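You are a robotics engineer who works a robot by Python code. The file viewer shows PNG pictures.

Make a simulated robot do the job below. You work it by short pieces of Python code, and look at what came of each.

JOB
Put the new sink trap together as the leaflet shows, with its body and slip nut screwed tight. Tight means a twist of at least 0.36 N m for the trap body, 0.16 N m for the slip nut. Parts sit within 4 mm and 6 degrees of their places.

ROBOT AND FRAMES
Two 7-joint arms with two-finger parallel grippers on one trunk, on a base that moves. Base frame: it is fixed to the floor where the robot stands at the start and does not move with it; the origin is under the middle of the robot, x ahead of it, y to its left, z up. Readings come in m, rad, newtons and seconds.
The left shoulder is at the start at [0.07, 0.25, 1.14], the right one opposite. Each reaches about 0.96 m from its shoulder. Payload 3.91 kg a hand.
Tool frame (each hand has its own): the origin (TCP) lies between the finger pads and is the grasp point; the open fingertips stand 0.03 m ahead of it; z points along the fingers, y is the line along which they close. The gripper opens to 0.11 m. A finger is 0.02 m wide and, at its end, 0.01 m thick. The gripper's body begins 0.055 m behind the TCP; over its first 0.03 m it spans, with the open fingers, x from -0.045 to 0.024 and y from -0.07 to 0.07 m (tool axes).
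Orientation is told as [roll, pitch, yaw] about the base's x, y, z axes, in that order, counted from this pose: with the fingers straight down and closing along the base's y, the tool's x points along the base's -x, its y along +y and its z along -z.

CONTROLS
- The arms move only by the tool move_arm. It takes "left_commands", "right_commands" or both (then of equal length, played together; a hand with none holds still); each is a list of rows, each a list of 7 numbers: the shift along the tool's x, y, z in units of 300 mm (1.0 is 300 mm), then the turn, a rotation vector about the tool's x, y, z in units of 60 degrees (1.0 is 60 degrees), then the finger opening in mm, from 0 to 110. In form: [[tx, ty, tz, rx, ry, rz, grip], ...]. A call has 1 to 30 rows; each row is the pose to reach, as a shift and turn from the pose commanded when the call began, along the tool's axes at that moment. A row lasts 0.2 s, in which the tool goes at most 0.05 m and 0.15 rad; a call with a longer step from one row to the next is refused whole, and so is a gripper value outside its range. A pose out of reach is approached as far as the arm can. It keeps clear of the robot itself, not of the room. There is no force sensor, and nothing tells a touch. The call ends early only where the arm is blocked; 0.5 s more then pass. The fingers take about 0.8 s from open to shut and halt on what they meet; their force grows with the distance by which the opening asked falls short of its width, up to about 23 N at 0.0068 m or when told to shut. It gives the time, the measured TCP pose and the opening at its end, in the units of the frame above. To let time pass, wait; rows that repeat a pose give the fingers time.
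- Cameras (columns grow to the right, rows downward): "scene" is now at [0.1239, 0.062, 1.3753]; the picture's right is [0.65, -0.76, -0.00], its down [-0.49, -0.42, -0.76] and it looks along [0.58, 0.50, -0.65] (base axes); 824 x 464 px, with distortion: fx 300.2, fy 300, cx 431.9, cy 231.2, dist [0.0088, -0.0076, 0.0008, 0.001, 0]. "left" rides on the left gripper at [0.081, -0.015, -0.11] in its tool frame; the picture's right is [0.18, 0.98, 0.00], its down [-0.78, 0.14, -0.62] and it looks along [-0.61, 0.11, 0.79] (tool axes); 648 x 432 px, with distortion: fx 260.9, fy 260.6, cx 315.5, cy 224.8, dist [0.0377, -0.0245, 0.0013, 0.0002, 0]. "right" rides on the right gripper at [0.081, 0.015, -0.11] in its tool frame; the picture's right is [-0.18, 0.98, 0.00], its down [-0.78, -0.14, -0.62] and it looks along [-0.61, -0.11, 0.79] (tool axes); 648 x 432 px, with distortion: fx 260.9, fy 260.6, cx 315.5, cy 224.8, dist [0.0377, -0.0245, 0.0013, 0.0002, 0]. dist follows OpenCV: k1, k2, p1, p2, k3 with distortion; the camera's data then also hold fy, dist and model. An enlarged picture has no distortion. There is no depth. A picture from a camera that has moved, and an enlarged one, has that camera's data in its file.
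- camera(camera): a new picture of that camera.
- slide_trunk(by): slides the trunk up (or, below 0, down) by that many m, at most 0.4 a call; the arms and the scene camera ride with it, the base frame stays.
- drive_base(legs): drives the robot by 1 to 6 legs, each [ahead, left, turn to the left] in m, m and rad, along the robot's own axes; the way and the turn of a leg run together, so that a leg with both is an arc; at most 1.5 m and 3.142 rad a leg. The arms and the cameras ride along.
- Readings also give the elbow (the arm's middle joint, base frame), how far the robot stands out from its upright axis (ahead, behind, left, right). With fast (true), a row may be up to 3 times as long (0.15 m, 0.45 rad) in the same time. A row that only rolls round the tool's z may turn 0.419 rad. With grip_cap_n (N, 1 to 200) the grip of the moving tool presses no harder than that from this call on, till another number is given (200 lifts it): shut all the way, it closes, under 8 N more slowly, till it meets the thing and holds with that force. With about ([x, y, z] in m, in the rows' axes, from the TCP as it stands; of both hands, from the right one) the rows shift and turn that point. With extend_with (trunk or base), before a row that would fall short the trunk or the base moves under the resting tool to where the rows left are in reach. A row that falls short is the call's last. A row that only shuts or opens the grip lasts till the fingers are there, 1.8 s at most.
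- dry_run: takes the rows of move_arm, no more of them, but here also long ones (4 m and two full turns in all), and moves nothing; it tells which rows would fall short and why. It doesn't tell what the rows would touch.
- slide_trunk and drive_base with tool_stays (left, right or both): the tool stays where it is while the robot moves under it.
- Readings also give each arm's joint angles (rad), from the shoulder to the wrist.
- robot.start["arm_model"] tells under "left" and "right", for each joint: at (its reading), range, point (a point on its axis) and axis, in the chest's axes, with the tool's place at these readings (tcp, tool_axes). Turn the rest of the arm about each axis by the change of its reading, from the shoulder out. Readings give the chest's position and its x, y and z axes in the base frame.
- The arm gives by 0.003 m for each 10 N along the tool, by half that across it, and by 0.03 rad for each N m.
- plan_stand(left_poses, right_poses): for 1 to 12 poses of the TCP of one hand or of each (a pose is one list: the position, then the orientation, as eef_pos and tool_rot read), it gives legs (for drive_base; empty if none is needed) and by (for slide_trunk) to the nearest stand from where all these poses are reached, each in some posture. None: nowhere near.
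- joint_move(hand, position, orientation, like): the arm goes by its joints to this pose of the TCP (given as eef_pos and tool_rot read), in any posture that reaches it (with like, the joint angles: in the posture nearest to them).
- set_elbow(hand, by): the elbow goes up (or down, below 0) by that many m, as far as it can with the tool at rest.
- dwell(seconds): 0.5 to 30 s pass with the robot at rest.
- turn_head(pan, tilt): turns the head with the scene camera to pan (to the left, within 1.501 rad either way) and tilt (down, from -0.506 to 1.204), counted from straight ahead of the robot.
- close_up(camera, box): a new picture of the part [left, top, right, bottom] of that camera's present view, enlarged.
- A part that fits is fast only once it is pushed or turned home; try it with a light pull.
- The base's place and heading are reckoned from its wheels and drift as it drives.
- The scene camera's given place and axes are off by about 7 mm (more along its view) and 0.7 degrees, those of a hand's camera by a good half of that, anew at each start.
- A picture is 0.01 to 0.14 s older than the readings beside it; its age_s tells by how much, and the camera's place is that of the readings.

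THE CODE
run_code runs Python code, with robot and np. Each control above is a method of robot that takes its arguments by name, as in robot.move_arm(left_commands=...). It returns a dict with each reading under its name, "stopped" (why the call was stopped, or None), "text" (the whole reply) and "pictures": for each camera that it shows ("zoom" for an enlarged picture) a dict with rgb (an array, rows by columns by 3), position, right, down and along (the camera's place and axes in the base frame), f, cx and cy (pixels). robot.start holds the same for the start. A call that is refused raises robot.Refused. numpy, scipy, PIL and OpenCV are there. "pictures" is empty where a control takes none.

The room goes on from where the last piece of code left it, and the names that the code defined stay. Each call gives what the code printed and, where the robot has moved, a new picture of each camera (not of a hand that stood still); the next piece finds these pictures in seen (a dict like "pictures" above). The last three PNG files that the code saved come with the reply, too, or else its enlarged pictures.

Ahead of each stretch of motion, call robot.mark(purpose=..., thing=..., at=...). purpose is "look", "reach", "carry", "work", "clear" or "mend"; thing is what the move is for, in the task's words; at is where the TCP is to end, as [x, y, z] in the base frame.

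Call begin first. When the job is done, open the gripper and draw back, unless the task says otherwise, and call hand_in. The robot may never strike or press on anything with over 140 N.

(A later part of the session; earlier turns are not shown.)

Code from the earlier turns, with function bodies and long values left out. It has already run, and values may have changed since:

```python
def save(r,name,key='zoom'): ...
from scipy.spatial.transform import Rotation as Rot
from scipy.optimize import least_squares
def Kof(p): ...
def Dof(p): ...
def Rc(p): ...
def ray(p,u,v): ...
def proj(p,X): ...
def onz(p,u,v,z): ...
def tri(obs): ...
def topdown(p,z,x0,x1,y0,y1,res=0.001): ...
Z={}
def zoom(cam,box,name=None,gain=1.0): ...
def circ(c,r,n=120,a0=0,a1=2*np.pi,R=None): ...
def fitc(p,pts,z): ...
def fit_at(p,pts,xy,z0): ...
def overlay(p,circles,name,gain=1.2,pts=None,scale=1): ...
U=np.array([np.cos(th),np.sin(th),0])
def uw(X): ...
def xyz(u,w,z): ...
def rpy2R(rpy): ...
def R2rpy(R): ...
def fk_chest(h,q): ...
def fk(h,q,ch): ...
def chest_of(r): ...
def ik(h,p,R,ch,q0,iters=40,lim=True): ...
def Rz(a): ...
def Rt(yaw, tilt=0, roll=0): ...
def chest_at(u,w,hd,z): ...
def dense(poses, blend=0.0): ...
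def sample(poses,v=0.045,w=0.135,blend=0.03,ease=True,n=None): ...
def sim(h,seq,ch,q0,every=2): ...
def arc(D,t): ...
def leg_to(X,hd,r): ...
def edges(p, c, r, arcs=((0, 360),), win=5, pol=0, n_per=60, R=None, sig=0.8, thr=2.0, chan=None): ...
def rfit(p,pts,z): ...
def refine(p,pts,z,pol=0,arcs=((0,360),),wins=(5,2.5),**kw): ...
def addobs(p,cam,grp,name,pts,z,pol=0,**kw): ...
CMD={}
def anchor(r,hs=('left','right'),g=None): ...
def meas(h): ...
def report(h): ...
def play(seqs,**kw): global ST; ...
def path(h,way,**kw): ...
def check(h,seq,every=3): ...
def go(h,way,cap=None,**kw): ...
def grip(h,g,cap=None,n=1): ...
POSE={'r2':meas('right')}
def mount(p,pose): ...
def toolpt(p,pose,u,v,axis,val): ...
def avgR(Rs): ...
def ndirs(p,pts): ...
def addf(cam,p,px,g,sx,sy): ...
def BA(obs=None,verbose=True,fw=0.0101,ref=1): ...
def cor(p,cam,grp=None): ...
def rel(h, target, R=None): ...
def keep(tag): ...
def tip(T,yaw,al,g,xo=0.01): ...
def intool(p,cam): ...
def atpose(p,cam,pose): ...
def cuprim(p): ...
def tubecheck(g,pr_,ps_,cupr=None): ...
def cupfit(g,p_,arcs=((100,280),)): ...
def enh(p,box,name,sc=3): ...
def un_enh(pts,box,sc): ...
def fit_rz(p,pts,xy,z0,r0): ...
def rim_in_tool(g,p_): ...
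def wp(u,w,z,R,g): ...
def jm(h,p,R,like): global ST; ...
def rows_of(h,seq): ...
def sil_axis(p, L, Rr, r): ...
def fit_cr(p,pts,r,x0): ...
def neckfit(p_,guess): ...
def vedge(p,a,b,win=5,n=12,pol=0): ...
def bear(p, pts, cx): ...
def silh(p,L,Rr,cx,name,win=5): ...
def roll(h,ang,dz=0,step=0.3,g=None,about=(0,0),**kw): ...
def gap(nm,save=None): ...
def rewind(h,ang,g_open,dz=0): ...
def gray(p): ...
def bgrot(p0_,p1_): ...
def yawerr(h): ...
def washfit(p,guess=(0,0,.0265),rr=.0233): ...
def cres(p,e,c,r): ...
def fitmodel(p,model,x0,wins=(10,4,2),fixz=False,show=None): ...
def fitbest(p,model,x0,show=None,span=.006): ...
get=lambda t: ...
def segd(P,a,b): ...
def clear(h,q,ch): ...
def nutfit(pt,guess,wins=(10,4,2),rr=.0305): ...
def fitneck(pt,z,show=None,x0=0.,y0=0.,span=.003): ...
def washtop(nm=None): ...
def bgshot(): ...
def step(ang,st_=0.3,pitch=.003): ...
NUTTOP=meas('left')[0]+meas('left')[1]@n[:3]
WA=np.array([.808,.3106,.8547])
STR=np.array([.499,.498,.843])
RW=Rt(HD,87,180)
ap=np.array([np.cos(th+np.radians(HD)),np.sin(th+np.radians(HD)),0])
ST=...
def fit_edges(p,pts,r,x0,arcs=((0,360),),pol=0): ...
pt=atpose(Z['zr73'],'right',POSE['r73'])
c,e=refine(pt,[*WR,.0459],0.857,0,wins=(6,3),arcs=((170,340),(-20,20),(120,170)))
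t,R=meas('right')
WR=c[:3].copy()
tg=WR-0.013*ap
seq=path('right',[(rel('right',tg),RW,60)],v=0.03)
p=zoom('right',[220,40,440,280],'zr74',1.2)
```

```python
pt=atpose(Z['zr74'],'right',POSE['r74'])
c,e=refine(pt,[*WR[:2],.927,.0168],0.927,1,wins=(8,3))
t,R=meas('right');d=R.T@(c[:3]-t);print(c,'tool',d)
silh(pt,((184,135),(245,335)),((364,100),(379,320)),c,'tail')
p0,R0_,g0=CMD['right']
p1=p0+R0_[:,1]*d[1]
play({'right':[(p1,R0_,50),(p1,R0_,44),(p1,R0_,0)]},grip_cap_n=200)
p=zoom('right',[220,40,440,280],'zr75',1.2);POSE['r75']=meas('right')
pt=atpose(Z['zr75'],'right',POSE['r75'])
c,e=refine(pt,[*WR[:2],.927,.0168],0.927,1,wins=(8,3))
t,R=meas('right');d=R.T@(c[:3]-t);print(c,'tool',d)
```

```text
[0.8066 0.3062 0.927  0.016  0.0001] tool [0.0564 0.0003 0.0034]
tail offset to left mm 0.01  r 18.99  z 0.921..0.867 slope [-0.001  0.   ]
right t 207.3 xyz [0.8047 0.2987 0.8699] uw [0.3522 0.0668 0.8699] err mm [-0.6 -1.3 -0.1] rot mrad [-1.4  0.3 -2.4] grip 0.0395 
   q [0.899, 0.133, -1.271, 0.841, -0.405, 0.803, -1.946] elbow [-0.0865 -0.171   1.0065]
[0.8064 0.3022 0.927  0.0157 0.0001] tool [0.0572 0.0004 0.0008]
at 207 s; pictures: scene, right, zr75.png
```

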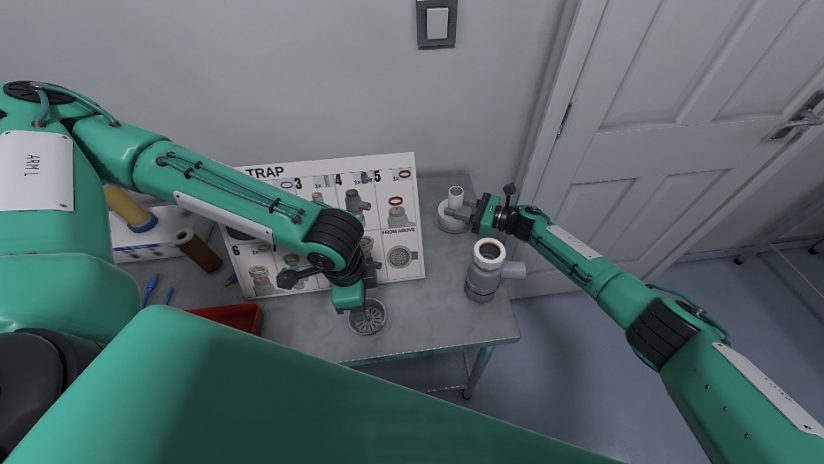

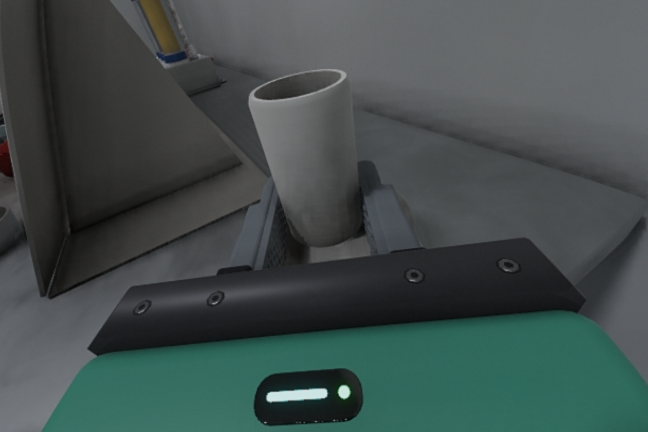

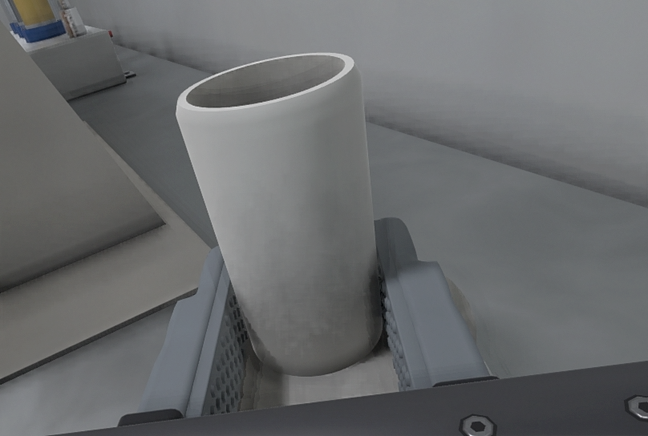

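```python
def tailfit(p,L,Rr,tip0,dir0,rt=0.0168,rr=0.020,name=None,win=6):
    # p: picture in the tool frame; returns tip centre and axis direction (bowl -> tip)
    EL=vedge(p,*L,win);ER=vedge(p,*Rr,win)
    def frame(x):
        d=np.array([1,x[3],x[4]]);d/=np.linalg.norm(d);a=np.cross(d,[0,0,1.]);a/=np.linalg.norm(a);return x[:3],d,np.c_[a,np.cross(d,a),d]
    x=np.r_[tip0,dir0[1]/dir0[0],dir0[2]/dir0[0]]
    for w in(10,4,2):
        c,d,F=frame(x);E=edges(p,c,rt,((0,360),),w,1,n_per=60,R=F)
        def f(x):
            c,d,F=frame(x);out=[]
            for q in np.r_[EL,ER]:
                o,v=ray(p,*q);n=np.cross(v,d);n/=np.linalg.norm(n);out.append(abs((c-o)@n)-rr)
            for q in E:
                o,v=ray(p,*q);P=o+v*((c-o)@d)/(v@d);out.append((np.linalg.norm(P-c)-x[5])*0.5)
            return np.array(out)*1e3
        s_=least_squares(f,np.r_[x[:5],rt],x_scale=1e-3,loss='soft_l1',f_scale=0.1);x=s_.x
    c,d,F=frame(x);print('tip',c,'dir',d,'r_in',x[5],'rms',np.sqrt(np.mean(s_.fun**2)))
    if name: overlay(p,[circ(c,x[5],72,R=F),circ(c-0.07*d,rr,72,R=F),circ(c-0.07*d,.046,72,R=F)],name,scale=2)
    return c,d
pt=intool(Z['zr75'],'right')
TIP,TD=tailfit(pt,((182,135),(215,240)),((363,100),(375,240)),np.array([0.0556,0.0004,0.006]),np.array([1,0,-0.052]),name='o.png')
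t,R=meas('right');print('world tip',t+R@TIP,'dir',R@TD)
print('shoulder/ scene cam',uw(seen['scene']['position']))
for yaw in(60,45,30,15):
    Rf=Rt(yaw,93,0)
    pf=NUTTOP+[0,0,0.012]-Rf@TIP
    p0=CMD['right'][0]
    way=[(p0+[0,0,0.06],RW),(xyz(0.33,0.05,1.0),Rt(60,88,240)),(xyz(0.26,0.04,1.07),Rt((60+yaw)/2,91,320)),(pf+[0,0,0.025]+0.03*U,Rf),(pf,Rf),(pf-[0,0,0.052],Rf)]
    print('yaw',yaw);seq=path('right',way);sim('right',seq,chest_of(ST),ST['right_joint angles'],6)
```

```text
tip [ 0.056  -0.0003  0.0084] dir [ 0.9987 -0.0014 -0.0515] r_in 0.016930274408285022 rms 0.055992433130421154
world tip [0.8082 0.3096 0.9254] dir [-0.0007  0.0026  1.    ]
shoulder/ scene cam [-0.1873  0.2147  1.4661]
yaw 60
0 [0.353 0.068 0.901] q [ 0.93  0.16 -1.28  0.91 -0.41  0.76 -1.89] elbow [-0.086 -0.187  1.015] 
6 [0.336 0.055 0.981] q [ 1.09  0.31 -1.45  1.18 -0.19  0.62 -1.11] elbow [-0.091 -0.249  1.071] 
12 [0.304 0.046 1.026] q [ 1.22  0.43 -1.61  1.38  0.09  0.54 -0.45] elbow [-0.104 -0.291  1.12 ] 
18 [0.264 0.041 1.066] q [ 1.35  0.53 -1.74  1.58  0.4   0.49  0.14] elbow [-0.125 -0.324  1.167] 
24 [0.136 0.048 1.062] q [ 1.31  0.76 -1.8   1.97  0.69  0.39  0.5 ] elbow [-0.205 -0.37   1.164] 
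26 [0.121 0.048 0.999] q [ 1.19  0.75 -1.82  1.92  0.65  0.46  0.42] elbow [-0.213 -0.363  1.128] 
yaw 45
0 [0.353 0.068 0.901] q [ 0.93  0.16 -1.28  0.91 -0.41  0.76 -1.89] elbow [-0.086 -0.187  1.015] 
6 [0.336 0.055 0.981] q [ 1.09  0.31 -1.45  1.18 -0.19  0.62 -1.11] elbow [-0.091 -0.249  1.071] 
12 [0.304 0.046 1.026] q [ 1.19  0.44 -1.57  1.4   0.11  0.49 -0.48] elbow [-0.111 -0.292  1.109] 
18 [0.264 0.041 1.066] q [ 1.26  0.56 -1.63  1.66  0.46  0.31  0.03] elbow [-0.141 -0.328  1.14 ] 
24 [0.134 0.05  1.062] q [ 0.77  0.75 -1.21  2.11  0.78 -0.03  0.19] elbow [-0.272 -0.336  1.032] 
26 [0.118 0.05  0.999] q [ 0.69  0.76 -1.29  2.04  0.72  0.1   0.14] elbow [-0.291 -0.331  1.018] 
yaw 30
0 [0.353 0.068 0.901] q [ 0.93  0.16 -1.28  0.91 -0.41  0.76 -1.89] elbow [-0.086 -0.186  1.015] 
6 [0.337 0.055 0.979] q [ 1.09  0.31 -1.45  1.17 -0.2   0.62 -1.13] elbow [-0.091 -0.248  1.07 ] 
12 [0.306 0.047 1.024] q [ 1.14  0.43 -1.52  1.41  0.1   0.45 -0.55] elbow [-0.116 -0.289  1.095] 
18 [0.268 0.041 1.062] q [ 1.13  0.56 -1.48  1.7   0.46  0.17 -0.14] elbow [-0.155 -0.321  1.1  ] 
24 [0.162 0.051 1.075] q [ 0.44  0.5  -0.83  2.13  0.53 -0.36  0.09] elbow [-0.286 -0.243  0.931] 
27 [0.117 0.052 0.999] q [ 0.21  0.54 -0.81  2.14  0.45 -0.22  0.08] elbow [-0.363 -0.22   0.907] 
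yaw 15
0 [0.353 0.068 0.901] q [ 0.93  0.16 -1.28  0.91 -0.41  0.76 -1.89] elbow [-0.086 -0.187  1.015] 
6 [0.336 0.055 0.981] q [ 1.09  0.31 -1.45  1.18 -0.19  0.62 -1.11] elbow [-0.091 -0.249  1.071] 
12 [0.305 0.046 1.025] q [ 1.1   0.44 -1.48  1.44  0.12  0.4  -0.58] elbow [-0.124 -0.289  1.082] 
18 [0.266 0.041 1.064] q [ 0.95  0.54 -1.27  1.76  0.48 -0.02 -0.26] elbow [-0.175 -0.304  1.048] 
24 [0.161 0.053 1.075] q [ 0.19  0.22 -0.63  2.19  0.22 -0.55  0.01] elbow [-0.312 -0.117  0.865] 
27 [0.116 0.055 0.999] q [-0.06  0.24 -0.61  2.18  0.15 -0.37  0.02] elbow [-0.402 -0.083  0.857]
at 207 s; pictures: o.png
```

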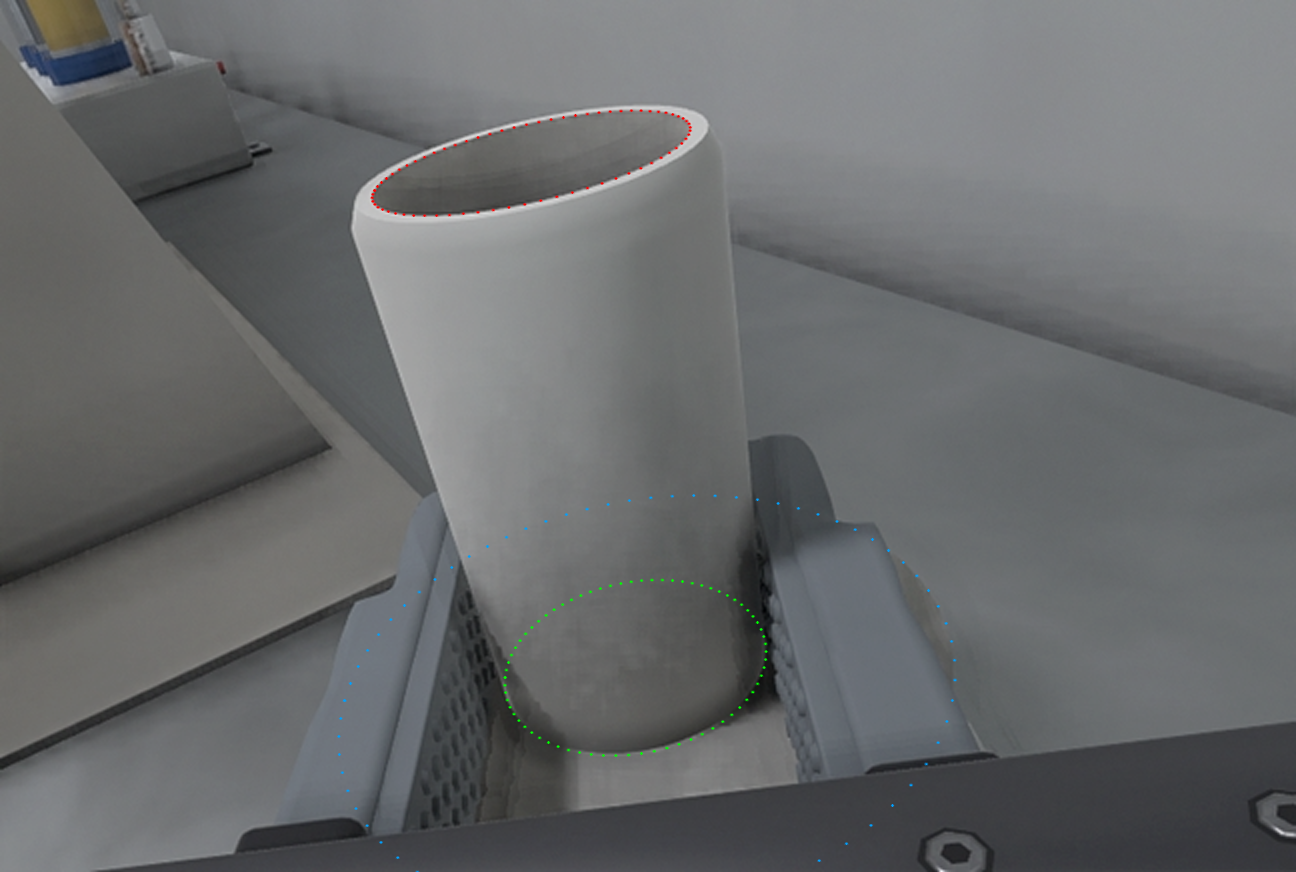

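```python
YW=42
def Rfor(yaw,TD):
    R=Rt(yaw,93,0);d=R@TD;ax=np.cross(d,[0,0,-1.]);return Rot.from_rotvec(ax/np.linalg.norm(ax)*np.arcsin(np.linalg.norm(ax))).as_matrix()@R
Rf=Rfor(YW,TD);print(Rf@TD)
pf=NUTTOP+[0,0,0.014]-Rf@TIP
p0=CMD['right'][0]
way=[(p0+[0,0,0.06],RW),(xyz(0.33,0.05,1.0),Rt(60,88,240)),(xyz(0.26,0.04,1.07),Rt((60+YW)/2,91,320)),(pf+[0,0,0.022]+0.03*U,Rf),(pf,Rf)]
seq=path('right',way,w=0.14)
check('right',seq,0)
print([np.round(uw(p+R@TIP),3) for p,R,g in seq[-8:]])
robot.mark(purpose='carry',thing='waste outlet',at=[float(x) for x in pf-[0,0,0.053]])
play({'right':seq})
p=zoom('right',[200,0,460,280],'zr76',1.2);POSE['r76']=meas('right')
cs=proj(cor(seen['scene'],'scene'),np.array([NUTTOP]))[0] if False else (488,245)
p=zoom('scene',[cs[0]-70,cs[1]-55,cs[0]+70,cs[1]+45],'zs76',1.1)
```

```text
[-0.  0. -1.]
26 rows; every row is in reach
[array([0.301, 0.023, 1.026]), array([0.283, 0.027, 1.026]), array([0.258, 0.032, 1.023]), array([0.232, 0.038, 1.021]), array([0.206, 0.045, 1.019]), array([0.18 , 0.051, 1.019]), array([0.144, 0.058, 1.01 ]), array([0.127, 0.058, 0.997])]
right t 213.7 xyz [0.5764 0.2389 1.0523] uw [0.1168 0.0497 1.0523] err mm [-1.1 -0.8 -0.4] rot mrad [ 1.   1.  -4.8] grip 0.0395 
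   q [0.576, 0.731, -1.061, 2.168, 0.71, -0.113, 0.15] elbow [-0.3043 -0.3131  0.9943]
at 214 s; pictures: scene, right, zr76.png, zs76.png
```

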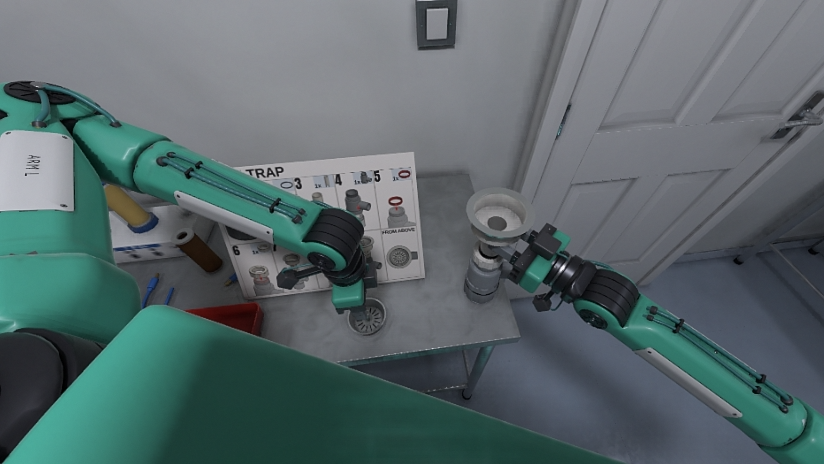

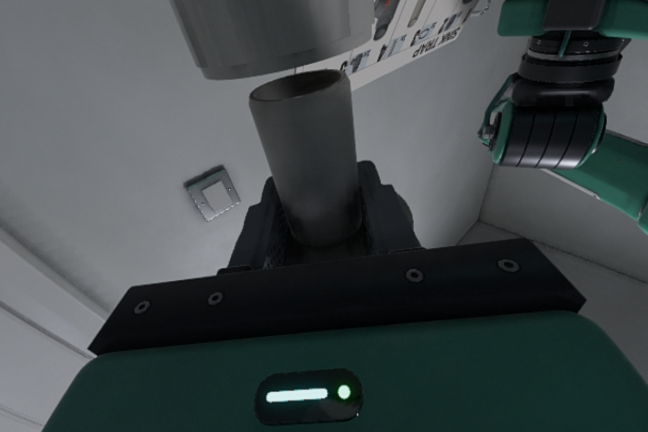

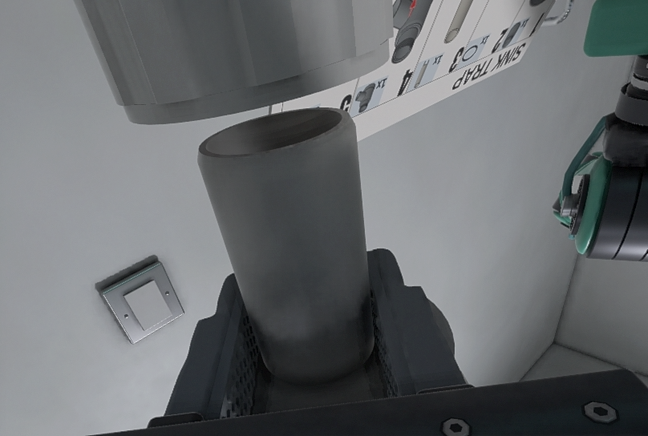

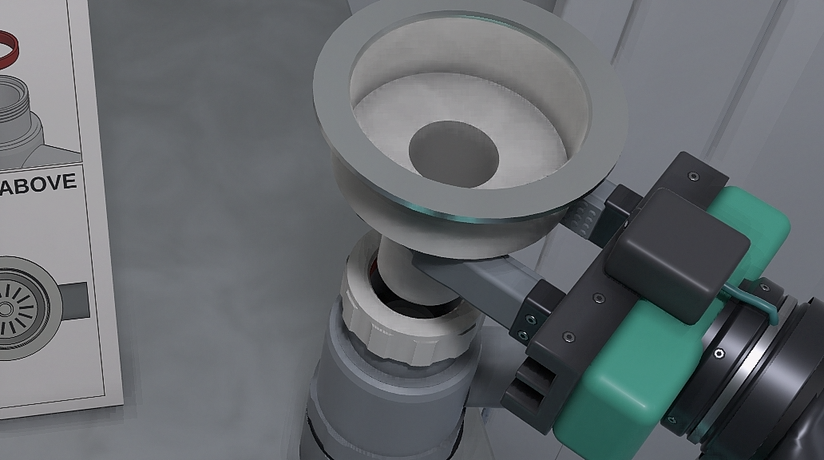

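```python
pt=intool(Z['zr76'],'right')
TIP2,TD2=tailfit(pt,((204,185),(232,265)),((358,150),(366,240)),TIP,TD,win=5)
p=zoom('right',[170,0,400,130],'zr76b',1.4)
p=zoom('scene',[462,230,516,280],'zs76b',1.1)
pw=atpose(Z['zr76b'],'right',POSE['r76'])
t,R=meas('right');tipw=t+R@TIP2;print('tip world',tipw,R@TD2)
overlay(pw,[[*NUTTOP,.0305],[*tipw,.0169]],'o.png',gain=1.5,scale=2)
```

```text
tip [ 0.0562 -0.0004  0.0089] dir [ 0.9981 -0.0002 -0.0612] r_in 0.017130343963013793 rms 0.13939347857081572
tip world [0.5838 0.2481 0.9966] [-0.0079 -0.0059 -1.    ]
at 214 s; pictures: zr76b.png, zs76b.png, o.png
```

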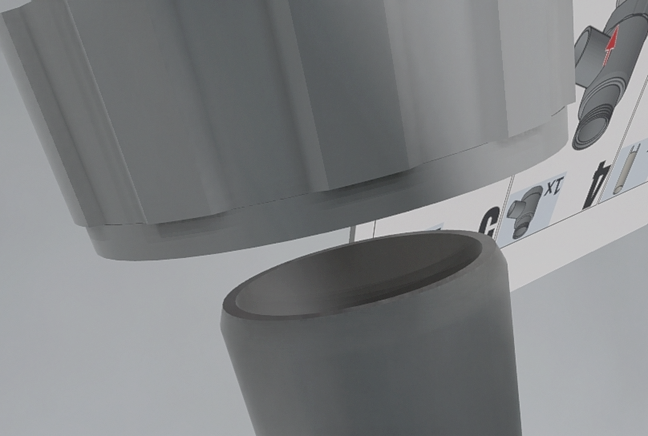

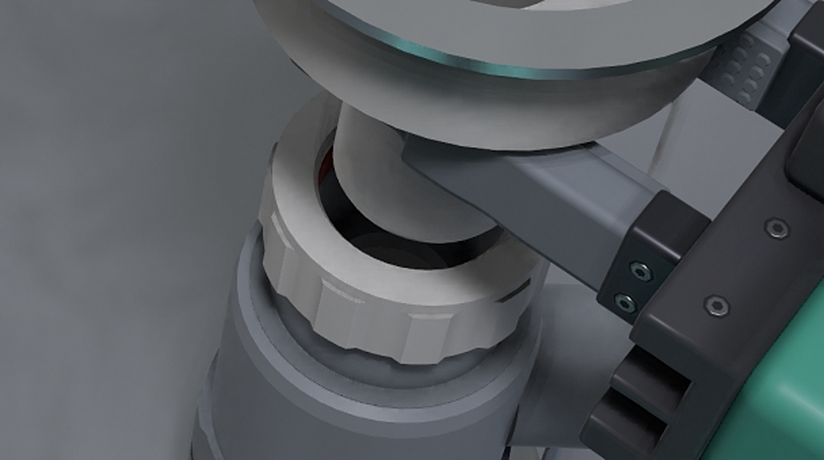

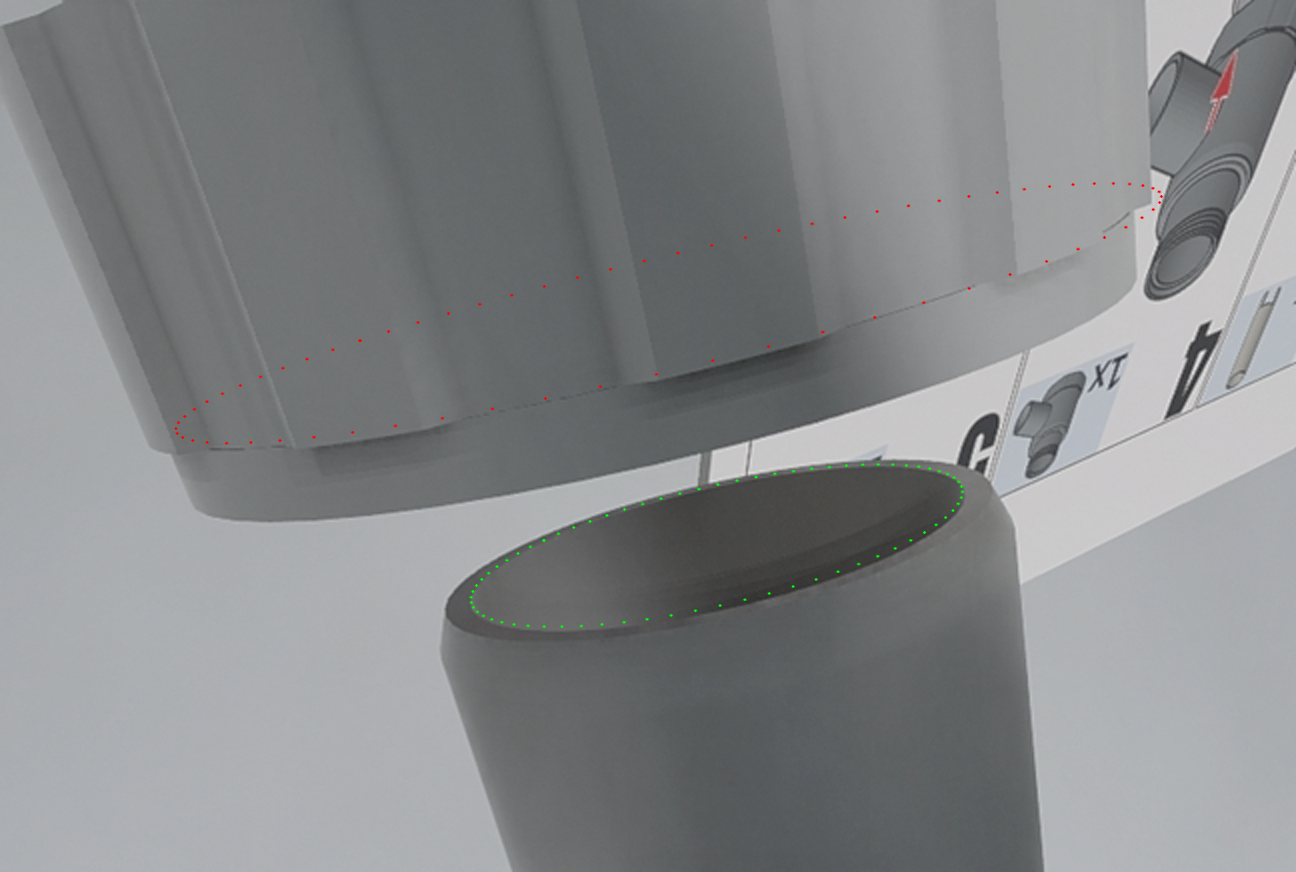

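```python
pts=[(99,256),(120,260),(150,260),(200,255),(260,245),(320,232),(380,218),(440,201),(490,184),(530,168),(555,154),(567,143)]
c,e=fit_cr(pw,pts,.0305,NUTTOP+[0,0,.004]);print('nut top',c,e)
def lat(p,pts):
    return None
EL=vedge(pw,(88,231),(96,251),3,5);ER=vedge(pw,(567.5,111),(568,138),3,6)
l_=bear(pw,EL,c);r_=bear(pw,ER,c);print(l_,r_)
ptb=intool(Z['zr76b'],'right')
TIP3,TD3=tailfit(ptb,((226,345),(254,425)),((511,295),(520,425)),TIP2,TD2,win=5)
tipw=t+R@TIP3;print('tip',tipw,R@TD3,'nut-tip',c-tipw,'tool',R.T@(c-tipw))
overlay(pw,[[*c,.0305],[*tipw,.0169]],'o.png',gain=1.5,scale=2)
ps=cor(Z['zs76b'],'scene')
pn=[(272,180),(280,150),(300,115),(280,222),(305,258),(350,289),(400,304),(450,306),(495,297),(530,277)]
cn,e=fit_cr(ps,pn,.0305,NUTTOP);print('scene nut',cn,e)
cn2,E=refine(ps,pn,c[2],0,wins=(3,2),arcs=((90,270),));print(cn2)
overlay(ps,[cn2[:4],[*(cn2[:3]+tipw-c),.0187],[*(cn2[:3]+tipw-c+[0,0,.003]),.02]],'o2.png',scale=2)
```

```text
nut top [0.586  0.2481 0.9868] 0.3670197403781293
[[-0.0303  0.9847]
 [-0.0303  0.9853]
 [-0.0302  0.9858]
 [-0.0302  0.9864]
 [-0.0302  0.9869]] [[0.0303 0.9842]
 [0.0303 0.9847]
 [0.0303 0.9852]
 [0.0303 0.9858]
 [0.0304 0.9863]
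 [0.0303 0.9868]]
tip [ 0.0562 -0.0003  0.0086] dir [ 0.9979  0.004  -0.0654] r_in 0.016856347153200037 rms 0.08724219675093213
tip [0.5835 0.2479 0.9966] [-0.0138 -0.0067 -0.9999] nut-tip [ 0.0025  0.0002 -0.0098] tool [ 0.0099 -0.0018  0.0012]
scene nut [0.5885 0.246  0.9762] 1.896217761025679
[0.5825 0.2478 0.9868 0.0303 0.    ]
at 214 s; pictures: o.png, o2.png
```

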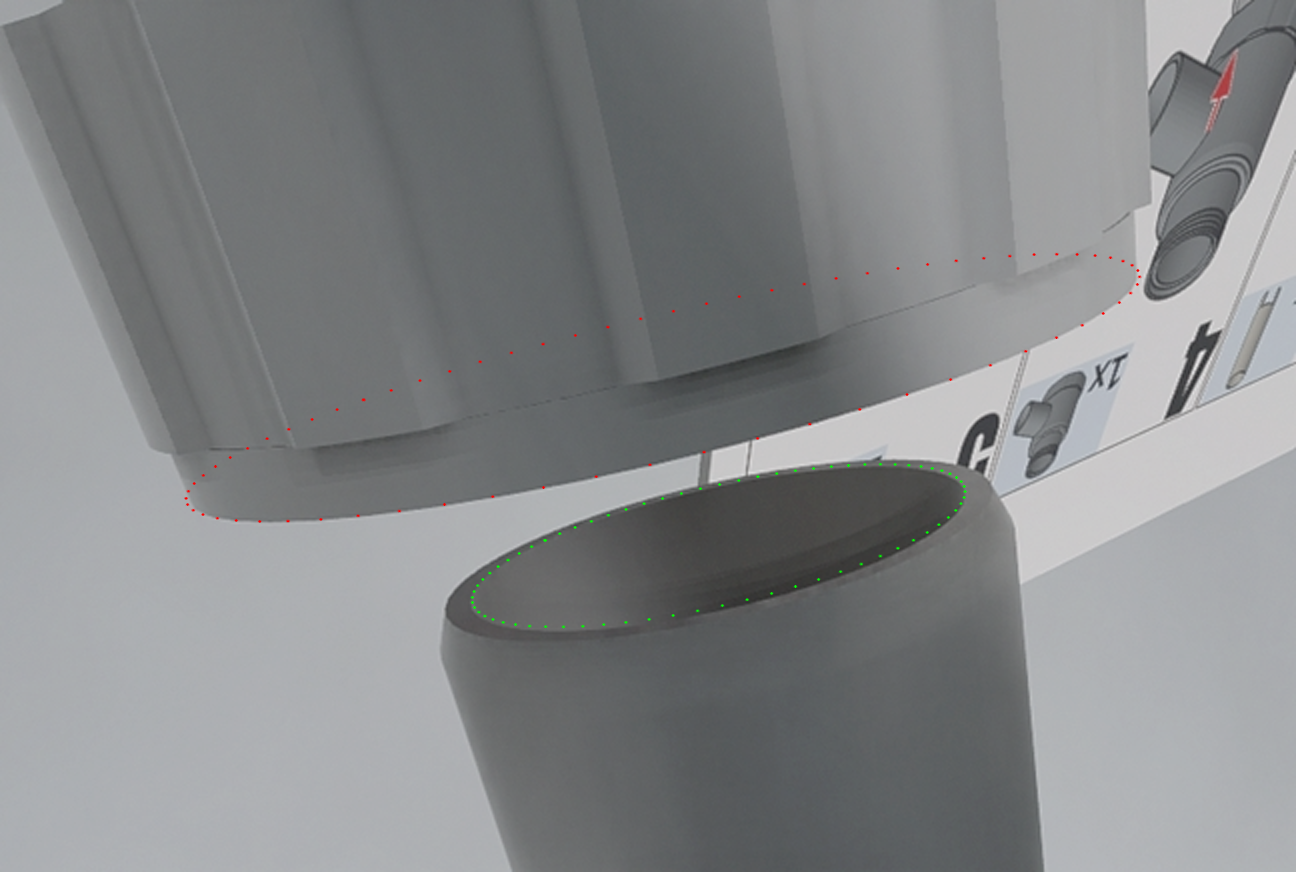

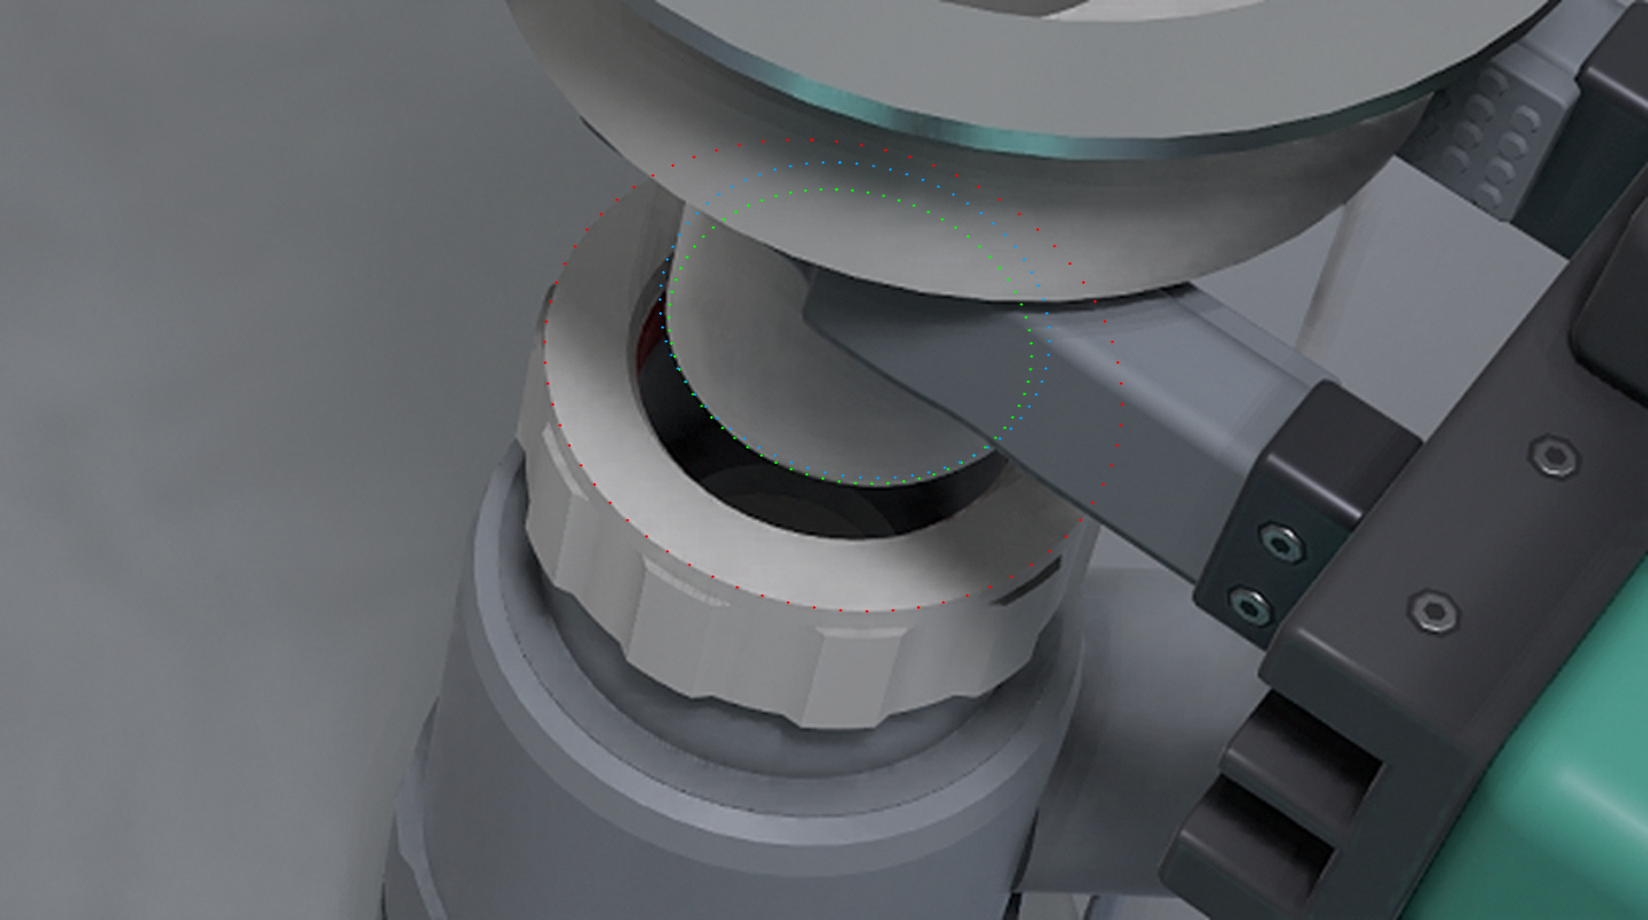

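```python
NR,e=fit_cr(pw,pts,.0303,c);print(NR,e)
off=(NR+c)/2-tipw;print(off)
p0,Rc0,g0=CMD['right']
go('right',[(p0+[off[0],off[1],-0.003],Rc0),(p0+[off[0],off[1],-0.0075],Rc0)],v=0.005,blend=0.002)
p=zoom('right',[170,0,400,130],'zr77',1.4);POSE['r77']=meas('right')
p=zoom('scene',[462,230,516,280],'zs77',1.1)
pw=atpose(Z['zr77'],'right',POSE['r77']);t,R=meas('right');tipw=t+R@TIP3
overlay(pw,[[*NR,.0303],[*tipw,.0169]],'o.png',gain=1.5,scale=2);print(tipw,NR-tipw)
```

```text
[0.5854 0.2476 0.9867] 0.36701974204951315
[ 0.0022 -0.0001 -0.0098]
right t 214.6 xyz [0.58   0.2381 1.0434] uw [0.1202 0.0483 1.0434] err mm [ 0.3 -1.5 -1.8] rot mrad [ 0.3  1.8 -4.8] grip 0.0395 
   q [0.579, 0.731, -1.08, 2.149, 0.71, -0.091, 0.143] elbow [-0.3063 -0.3147  0.9936]
[0.587  0.2471 0.9877] [-0.0016  0.0005 -0.001 ]
at 215 s; pictures: scene, right, zr77.png, zs77.png, o.png
```

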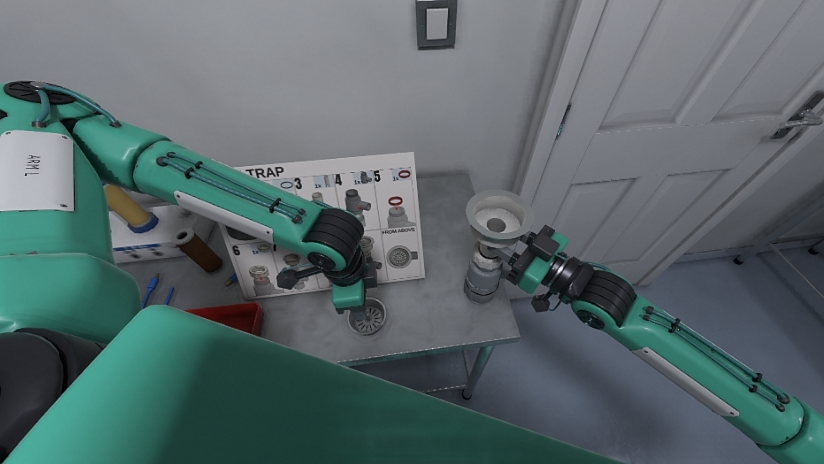

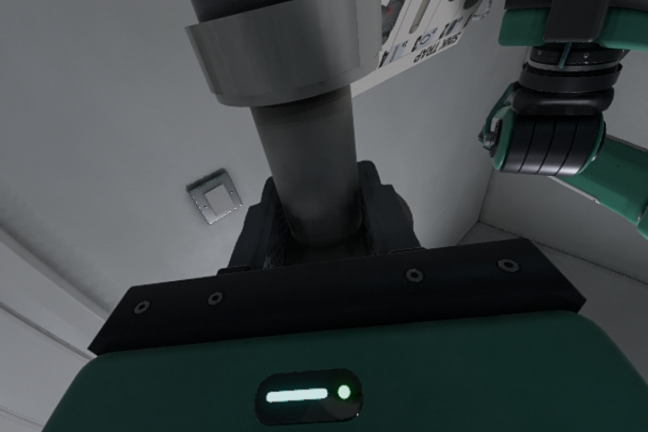

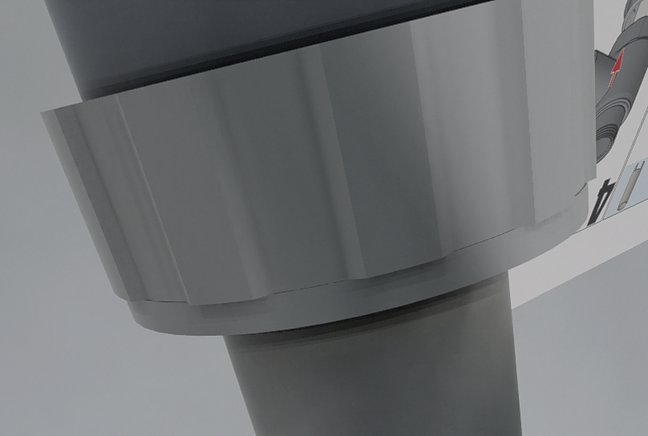

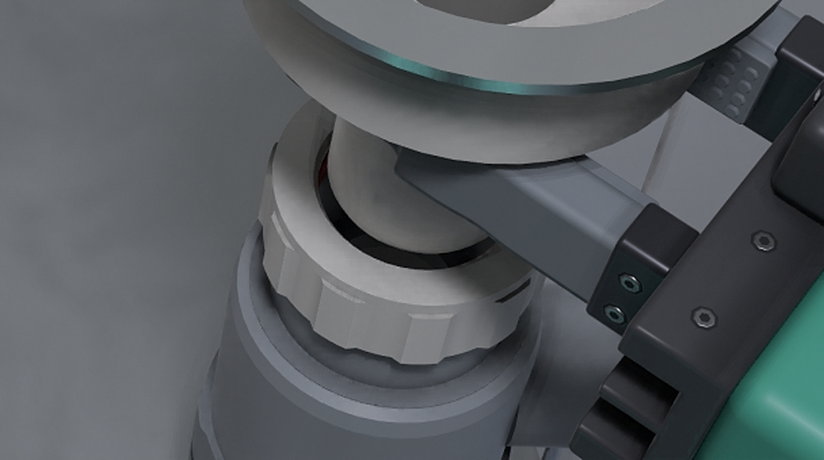

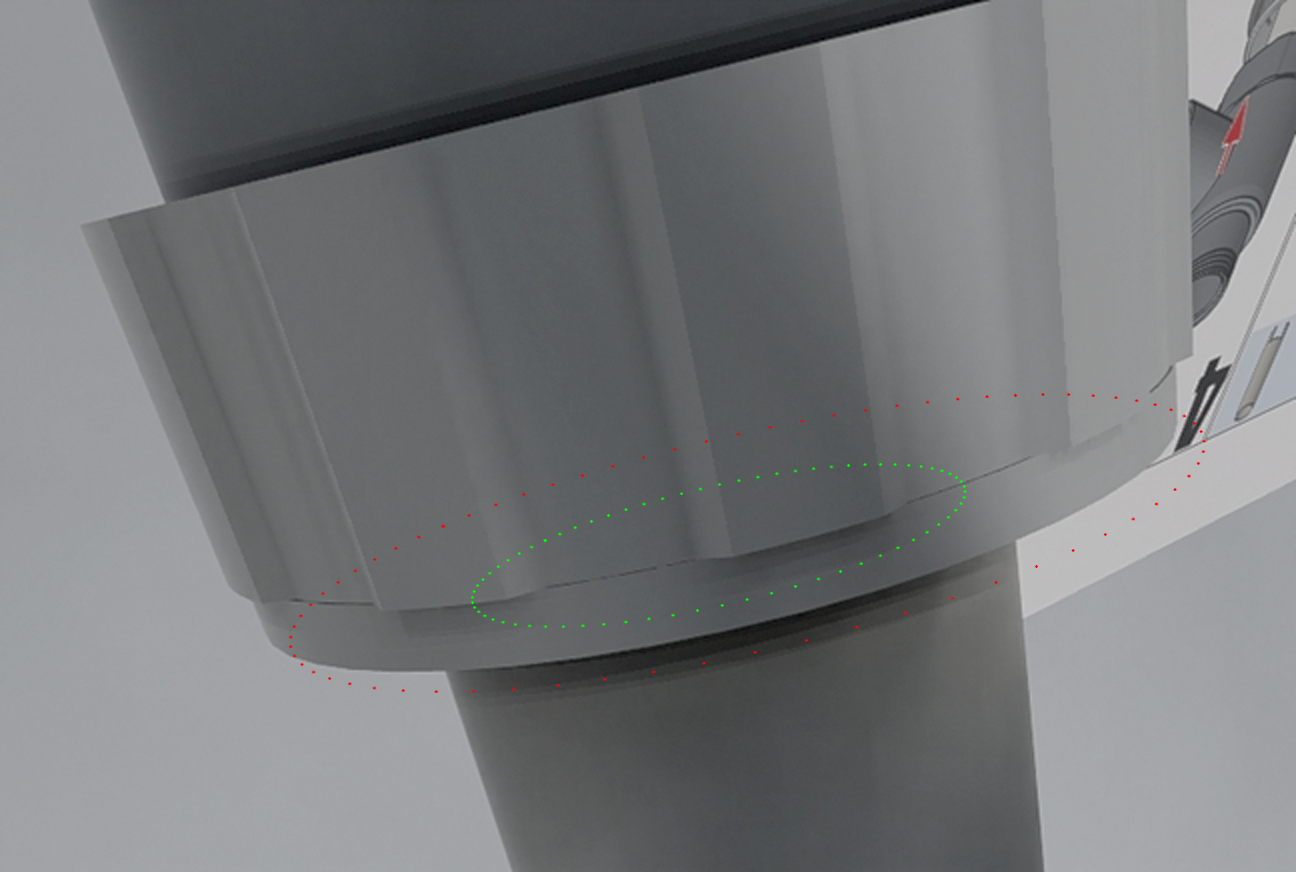

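```python
def nutside(pw,guess,rr=.0304):
    t,R=meas('right');v=guess-pw['position'];a0=np.degrees(np.arctan2(-v[1],-v[0]))
    c=np.array(guess)
    for w in(14,5,2):
        E=edges(pw,c,rr,((a0-78,a0+78),),w,0,n_per=120,thr=1.5);c,e=fit_cr(pw,E,rr,c)
    return c,e
pts=[(140,325),(170,333),(210,335),(260,333),(320,325),(380,312),(440,296),(500,273),(550,248),(580,227)]
c,e=fit_cr(pw,pts,.0304,NR);print(c,e)
EL=vedge(pw,(129,305),(135,320),3,5);ER=vedge(pw,(587.5,187),(588,210),3,6)
for k in range(3):
    l_=bear(pw,EL,c);r_=bear(pw,ER,c);a,b=np.median(l_[:,0]),np.median(r_[:,0]);o=pw['position']
    v=c-o;vh=np.array([v[0],v[1],0]);vh/=np.linalg.norm(vh);nl=np.array([-vh[1],vh[0],0])
    c=o+(c+nl*(a+b)/2-o)*.0304/abs((a-b)/2);print(a,b,c)
print('nut-tip',c-tipw,'tool',R.T@(c-tipw))
overlay(pw,[[*c,.0304],[*tipw,.0169]],'o.png',gain=1.5,scale=2)
ps=cor(Z['zs77'],'scene')
overlay(ps,[cn2[:4],[*(cn2[:3]+tipw-c),.0187],[*(cn2[:3]+tipw-c+[0,0,.003]),.02]],'o2.png',scale=2)
```

```text
[0.588  0.2481 0.986 ] 0.8695227262641558
-0.03055079263909856 0.030736605548217496 [0.5873 0.2475 0.9858]
-0.030396567154684688 0.030403475550571237 [0.5873 0.2475 0.9858]
-0.03039987057708852 0.03040012948289318 [0.5873 0.2475 0.9858]
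nut-tip [ 0.0002  0.0005 -0.0019] tool [0.0019 0.0001 0.0004]
at 215 s; pictures: o.png, o2.png
```

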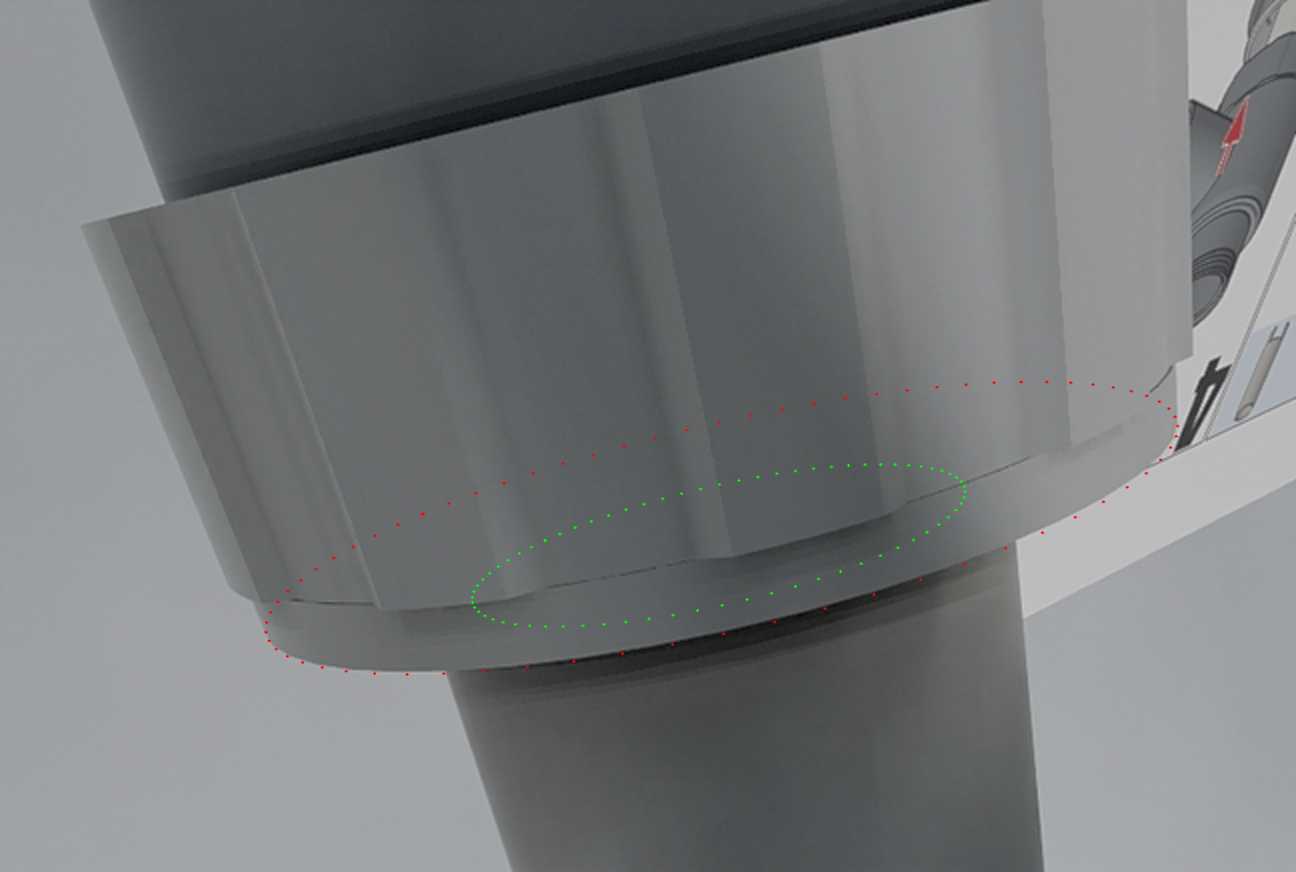

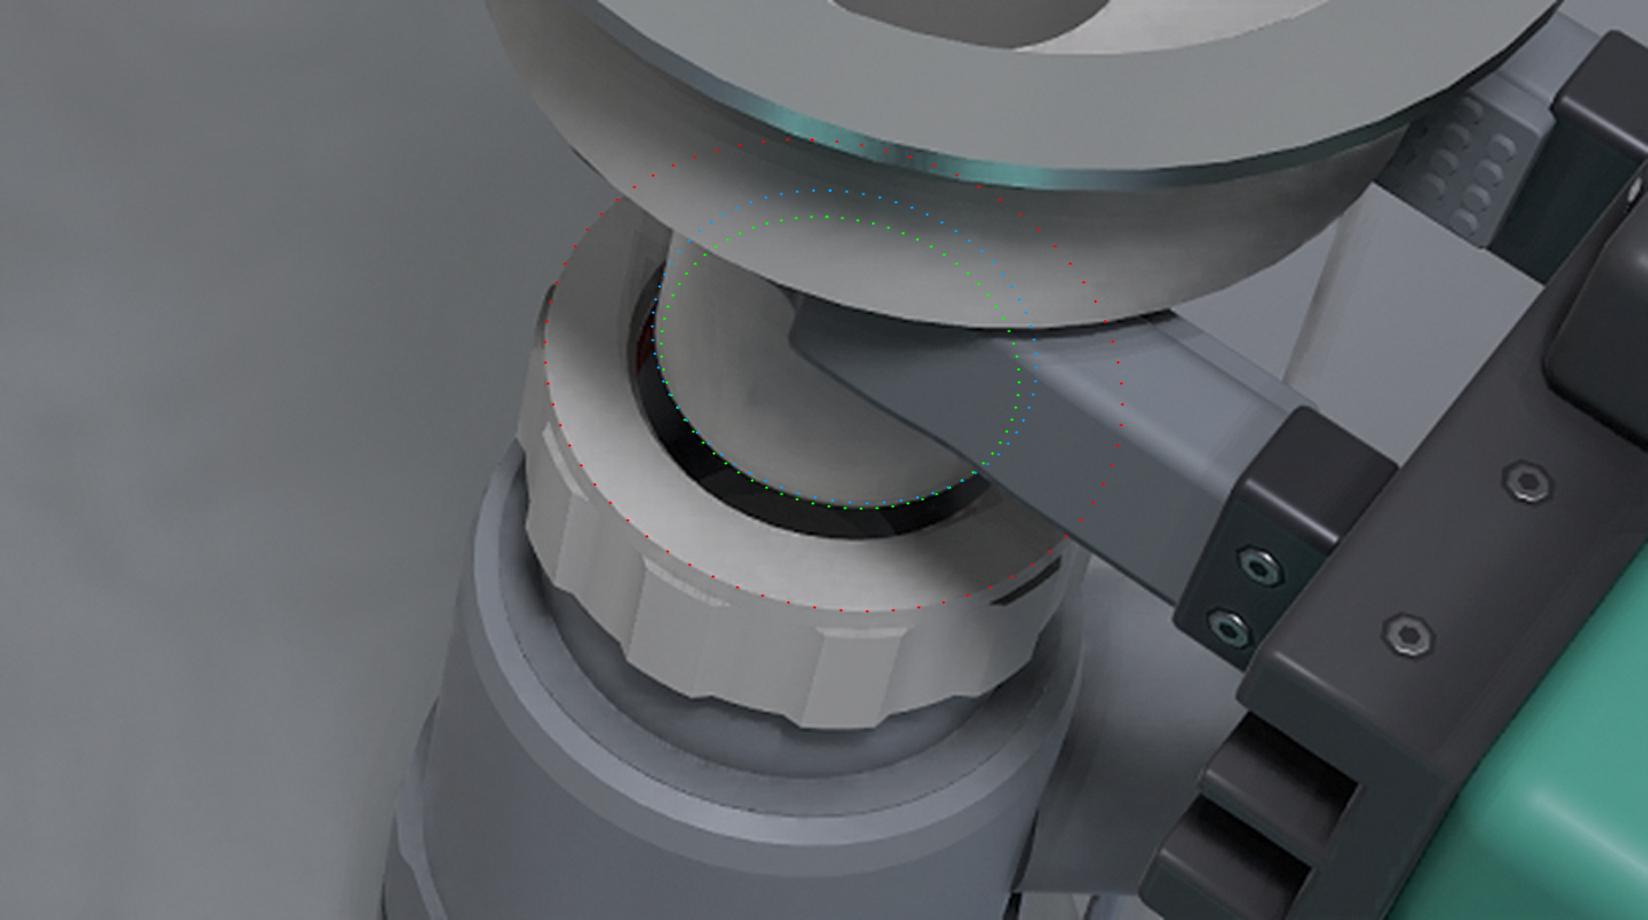

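```python
ZTOP_TIP=meas('right')[0][2]-0.0019   # TCP height with the tip level with the nut top
p0,Rc0,g0=CMD['right'];tip0=p0+Rc0@TIP3
R1=Rfor(YW,(TD3+TD2+TD)/np.linalg.norm(TD3+TD2+TD))
def ptip(tip,R): return (tip-R@TIP3,R)
go('right',[ptip(tip0+[0.0002,0.0003,-0.008],Rc0),ptip(tip0+[0.0002,0.0003,-0.020],R1)],v=0.005,blend=0.002)
p=zoom('right',[170,20,440,260],'zr78',1.5);POSE['r78']=meas('right')
p=zoom('scene',[450,200,540,310],'zs78',1.1)
print('depth',ZTOP_TIP-meas('right')[0][2])
```

```text
right t 216.0 xyz [0.5784 0.2382 1.0243] uw [0.1186 0.0486 1.0243] err mm [-1.2 -1.4 -0.8] rot mrad [-2.8 -0.9 -2.8] grip 0.0395 
   q [0.569, 0.731, -1.112, 2.115, 0.696, -0.04, 0.126] elbow [-0.3099 -0.3129  0.9948]
depth 0.017200000000000104
at 216 s; pictures: scene, right, zr78.png, zs78.png
```

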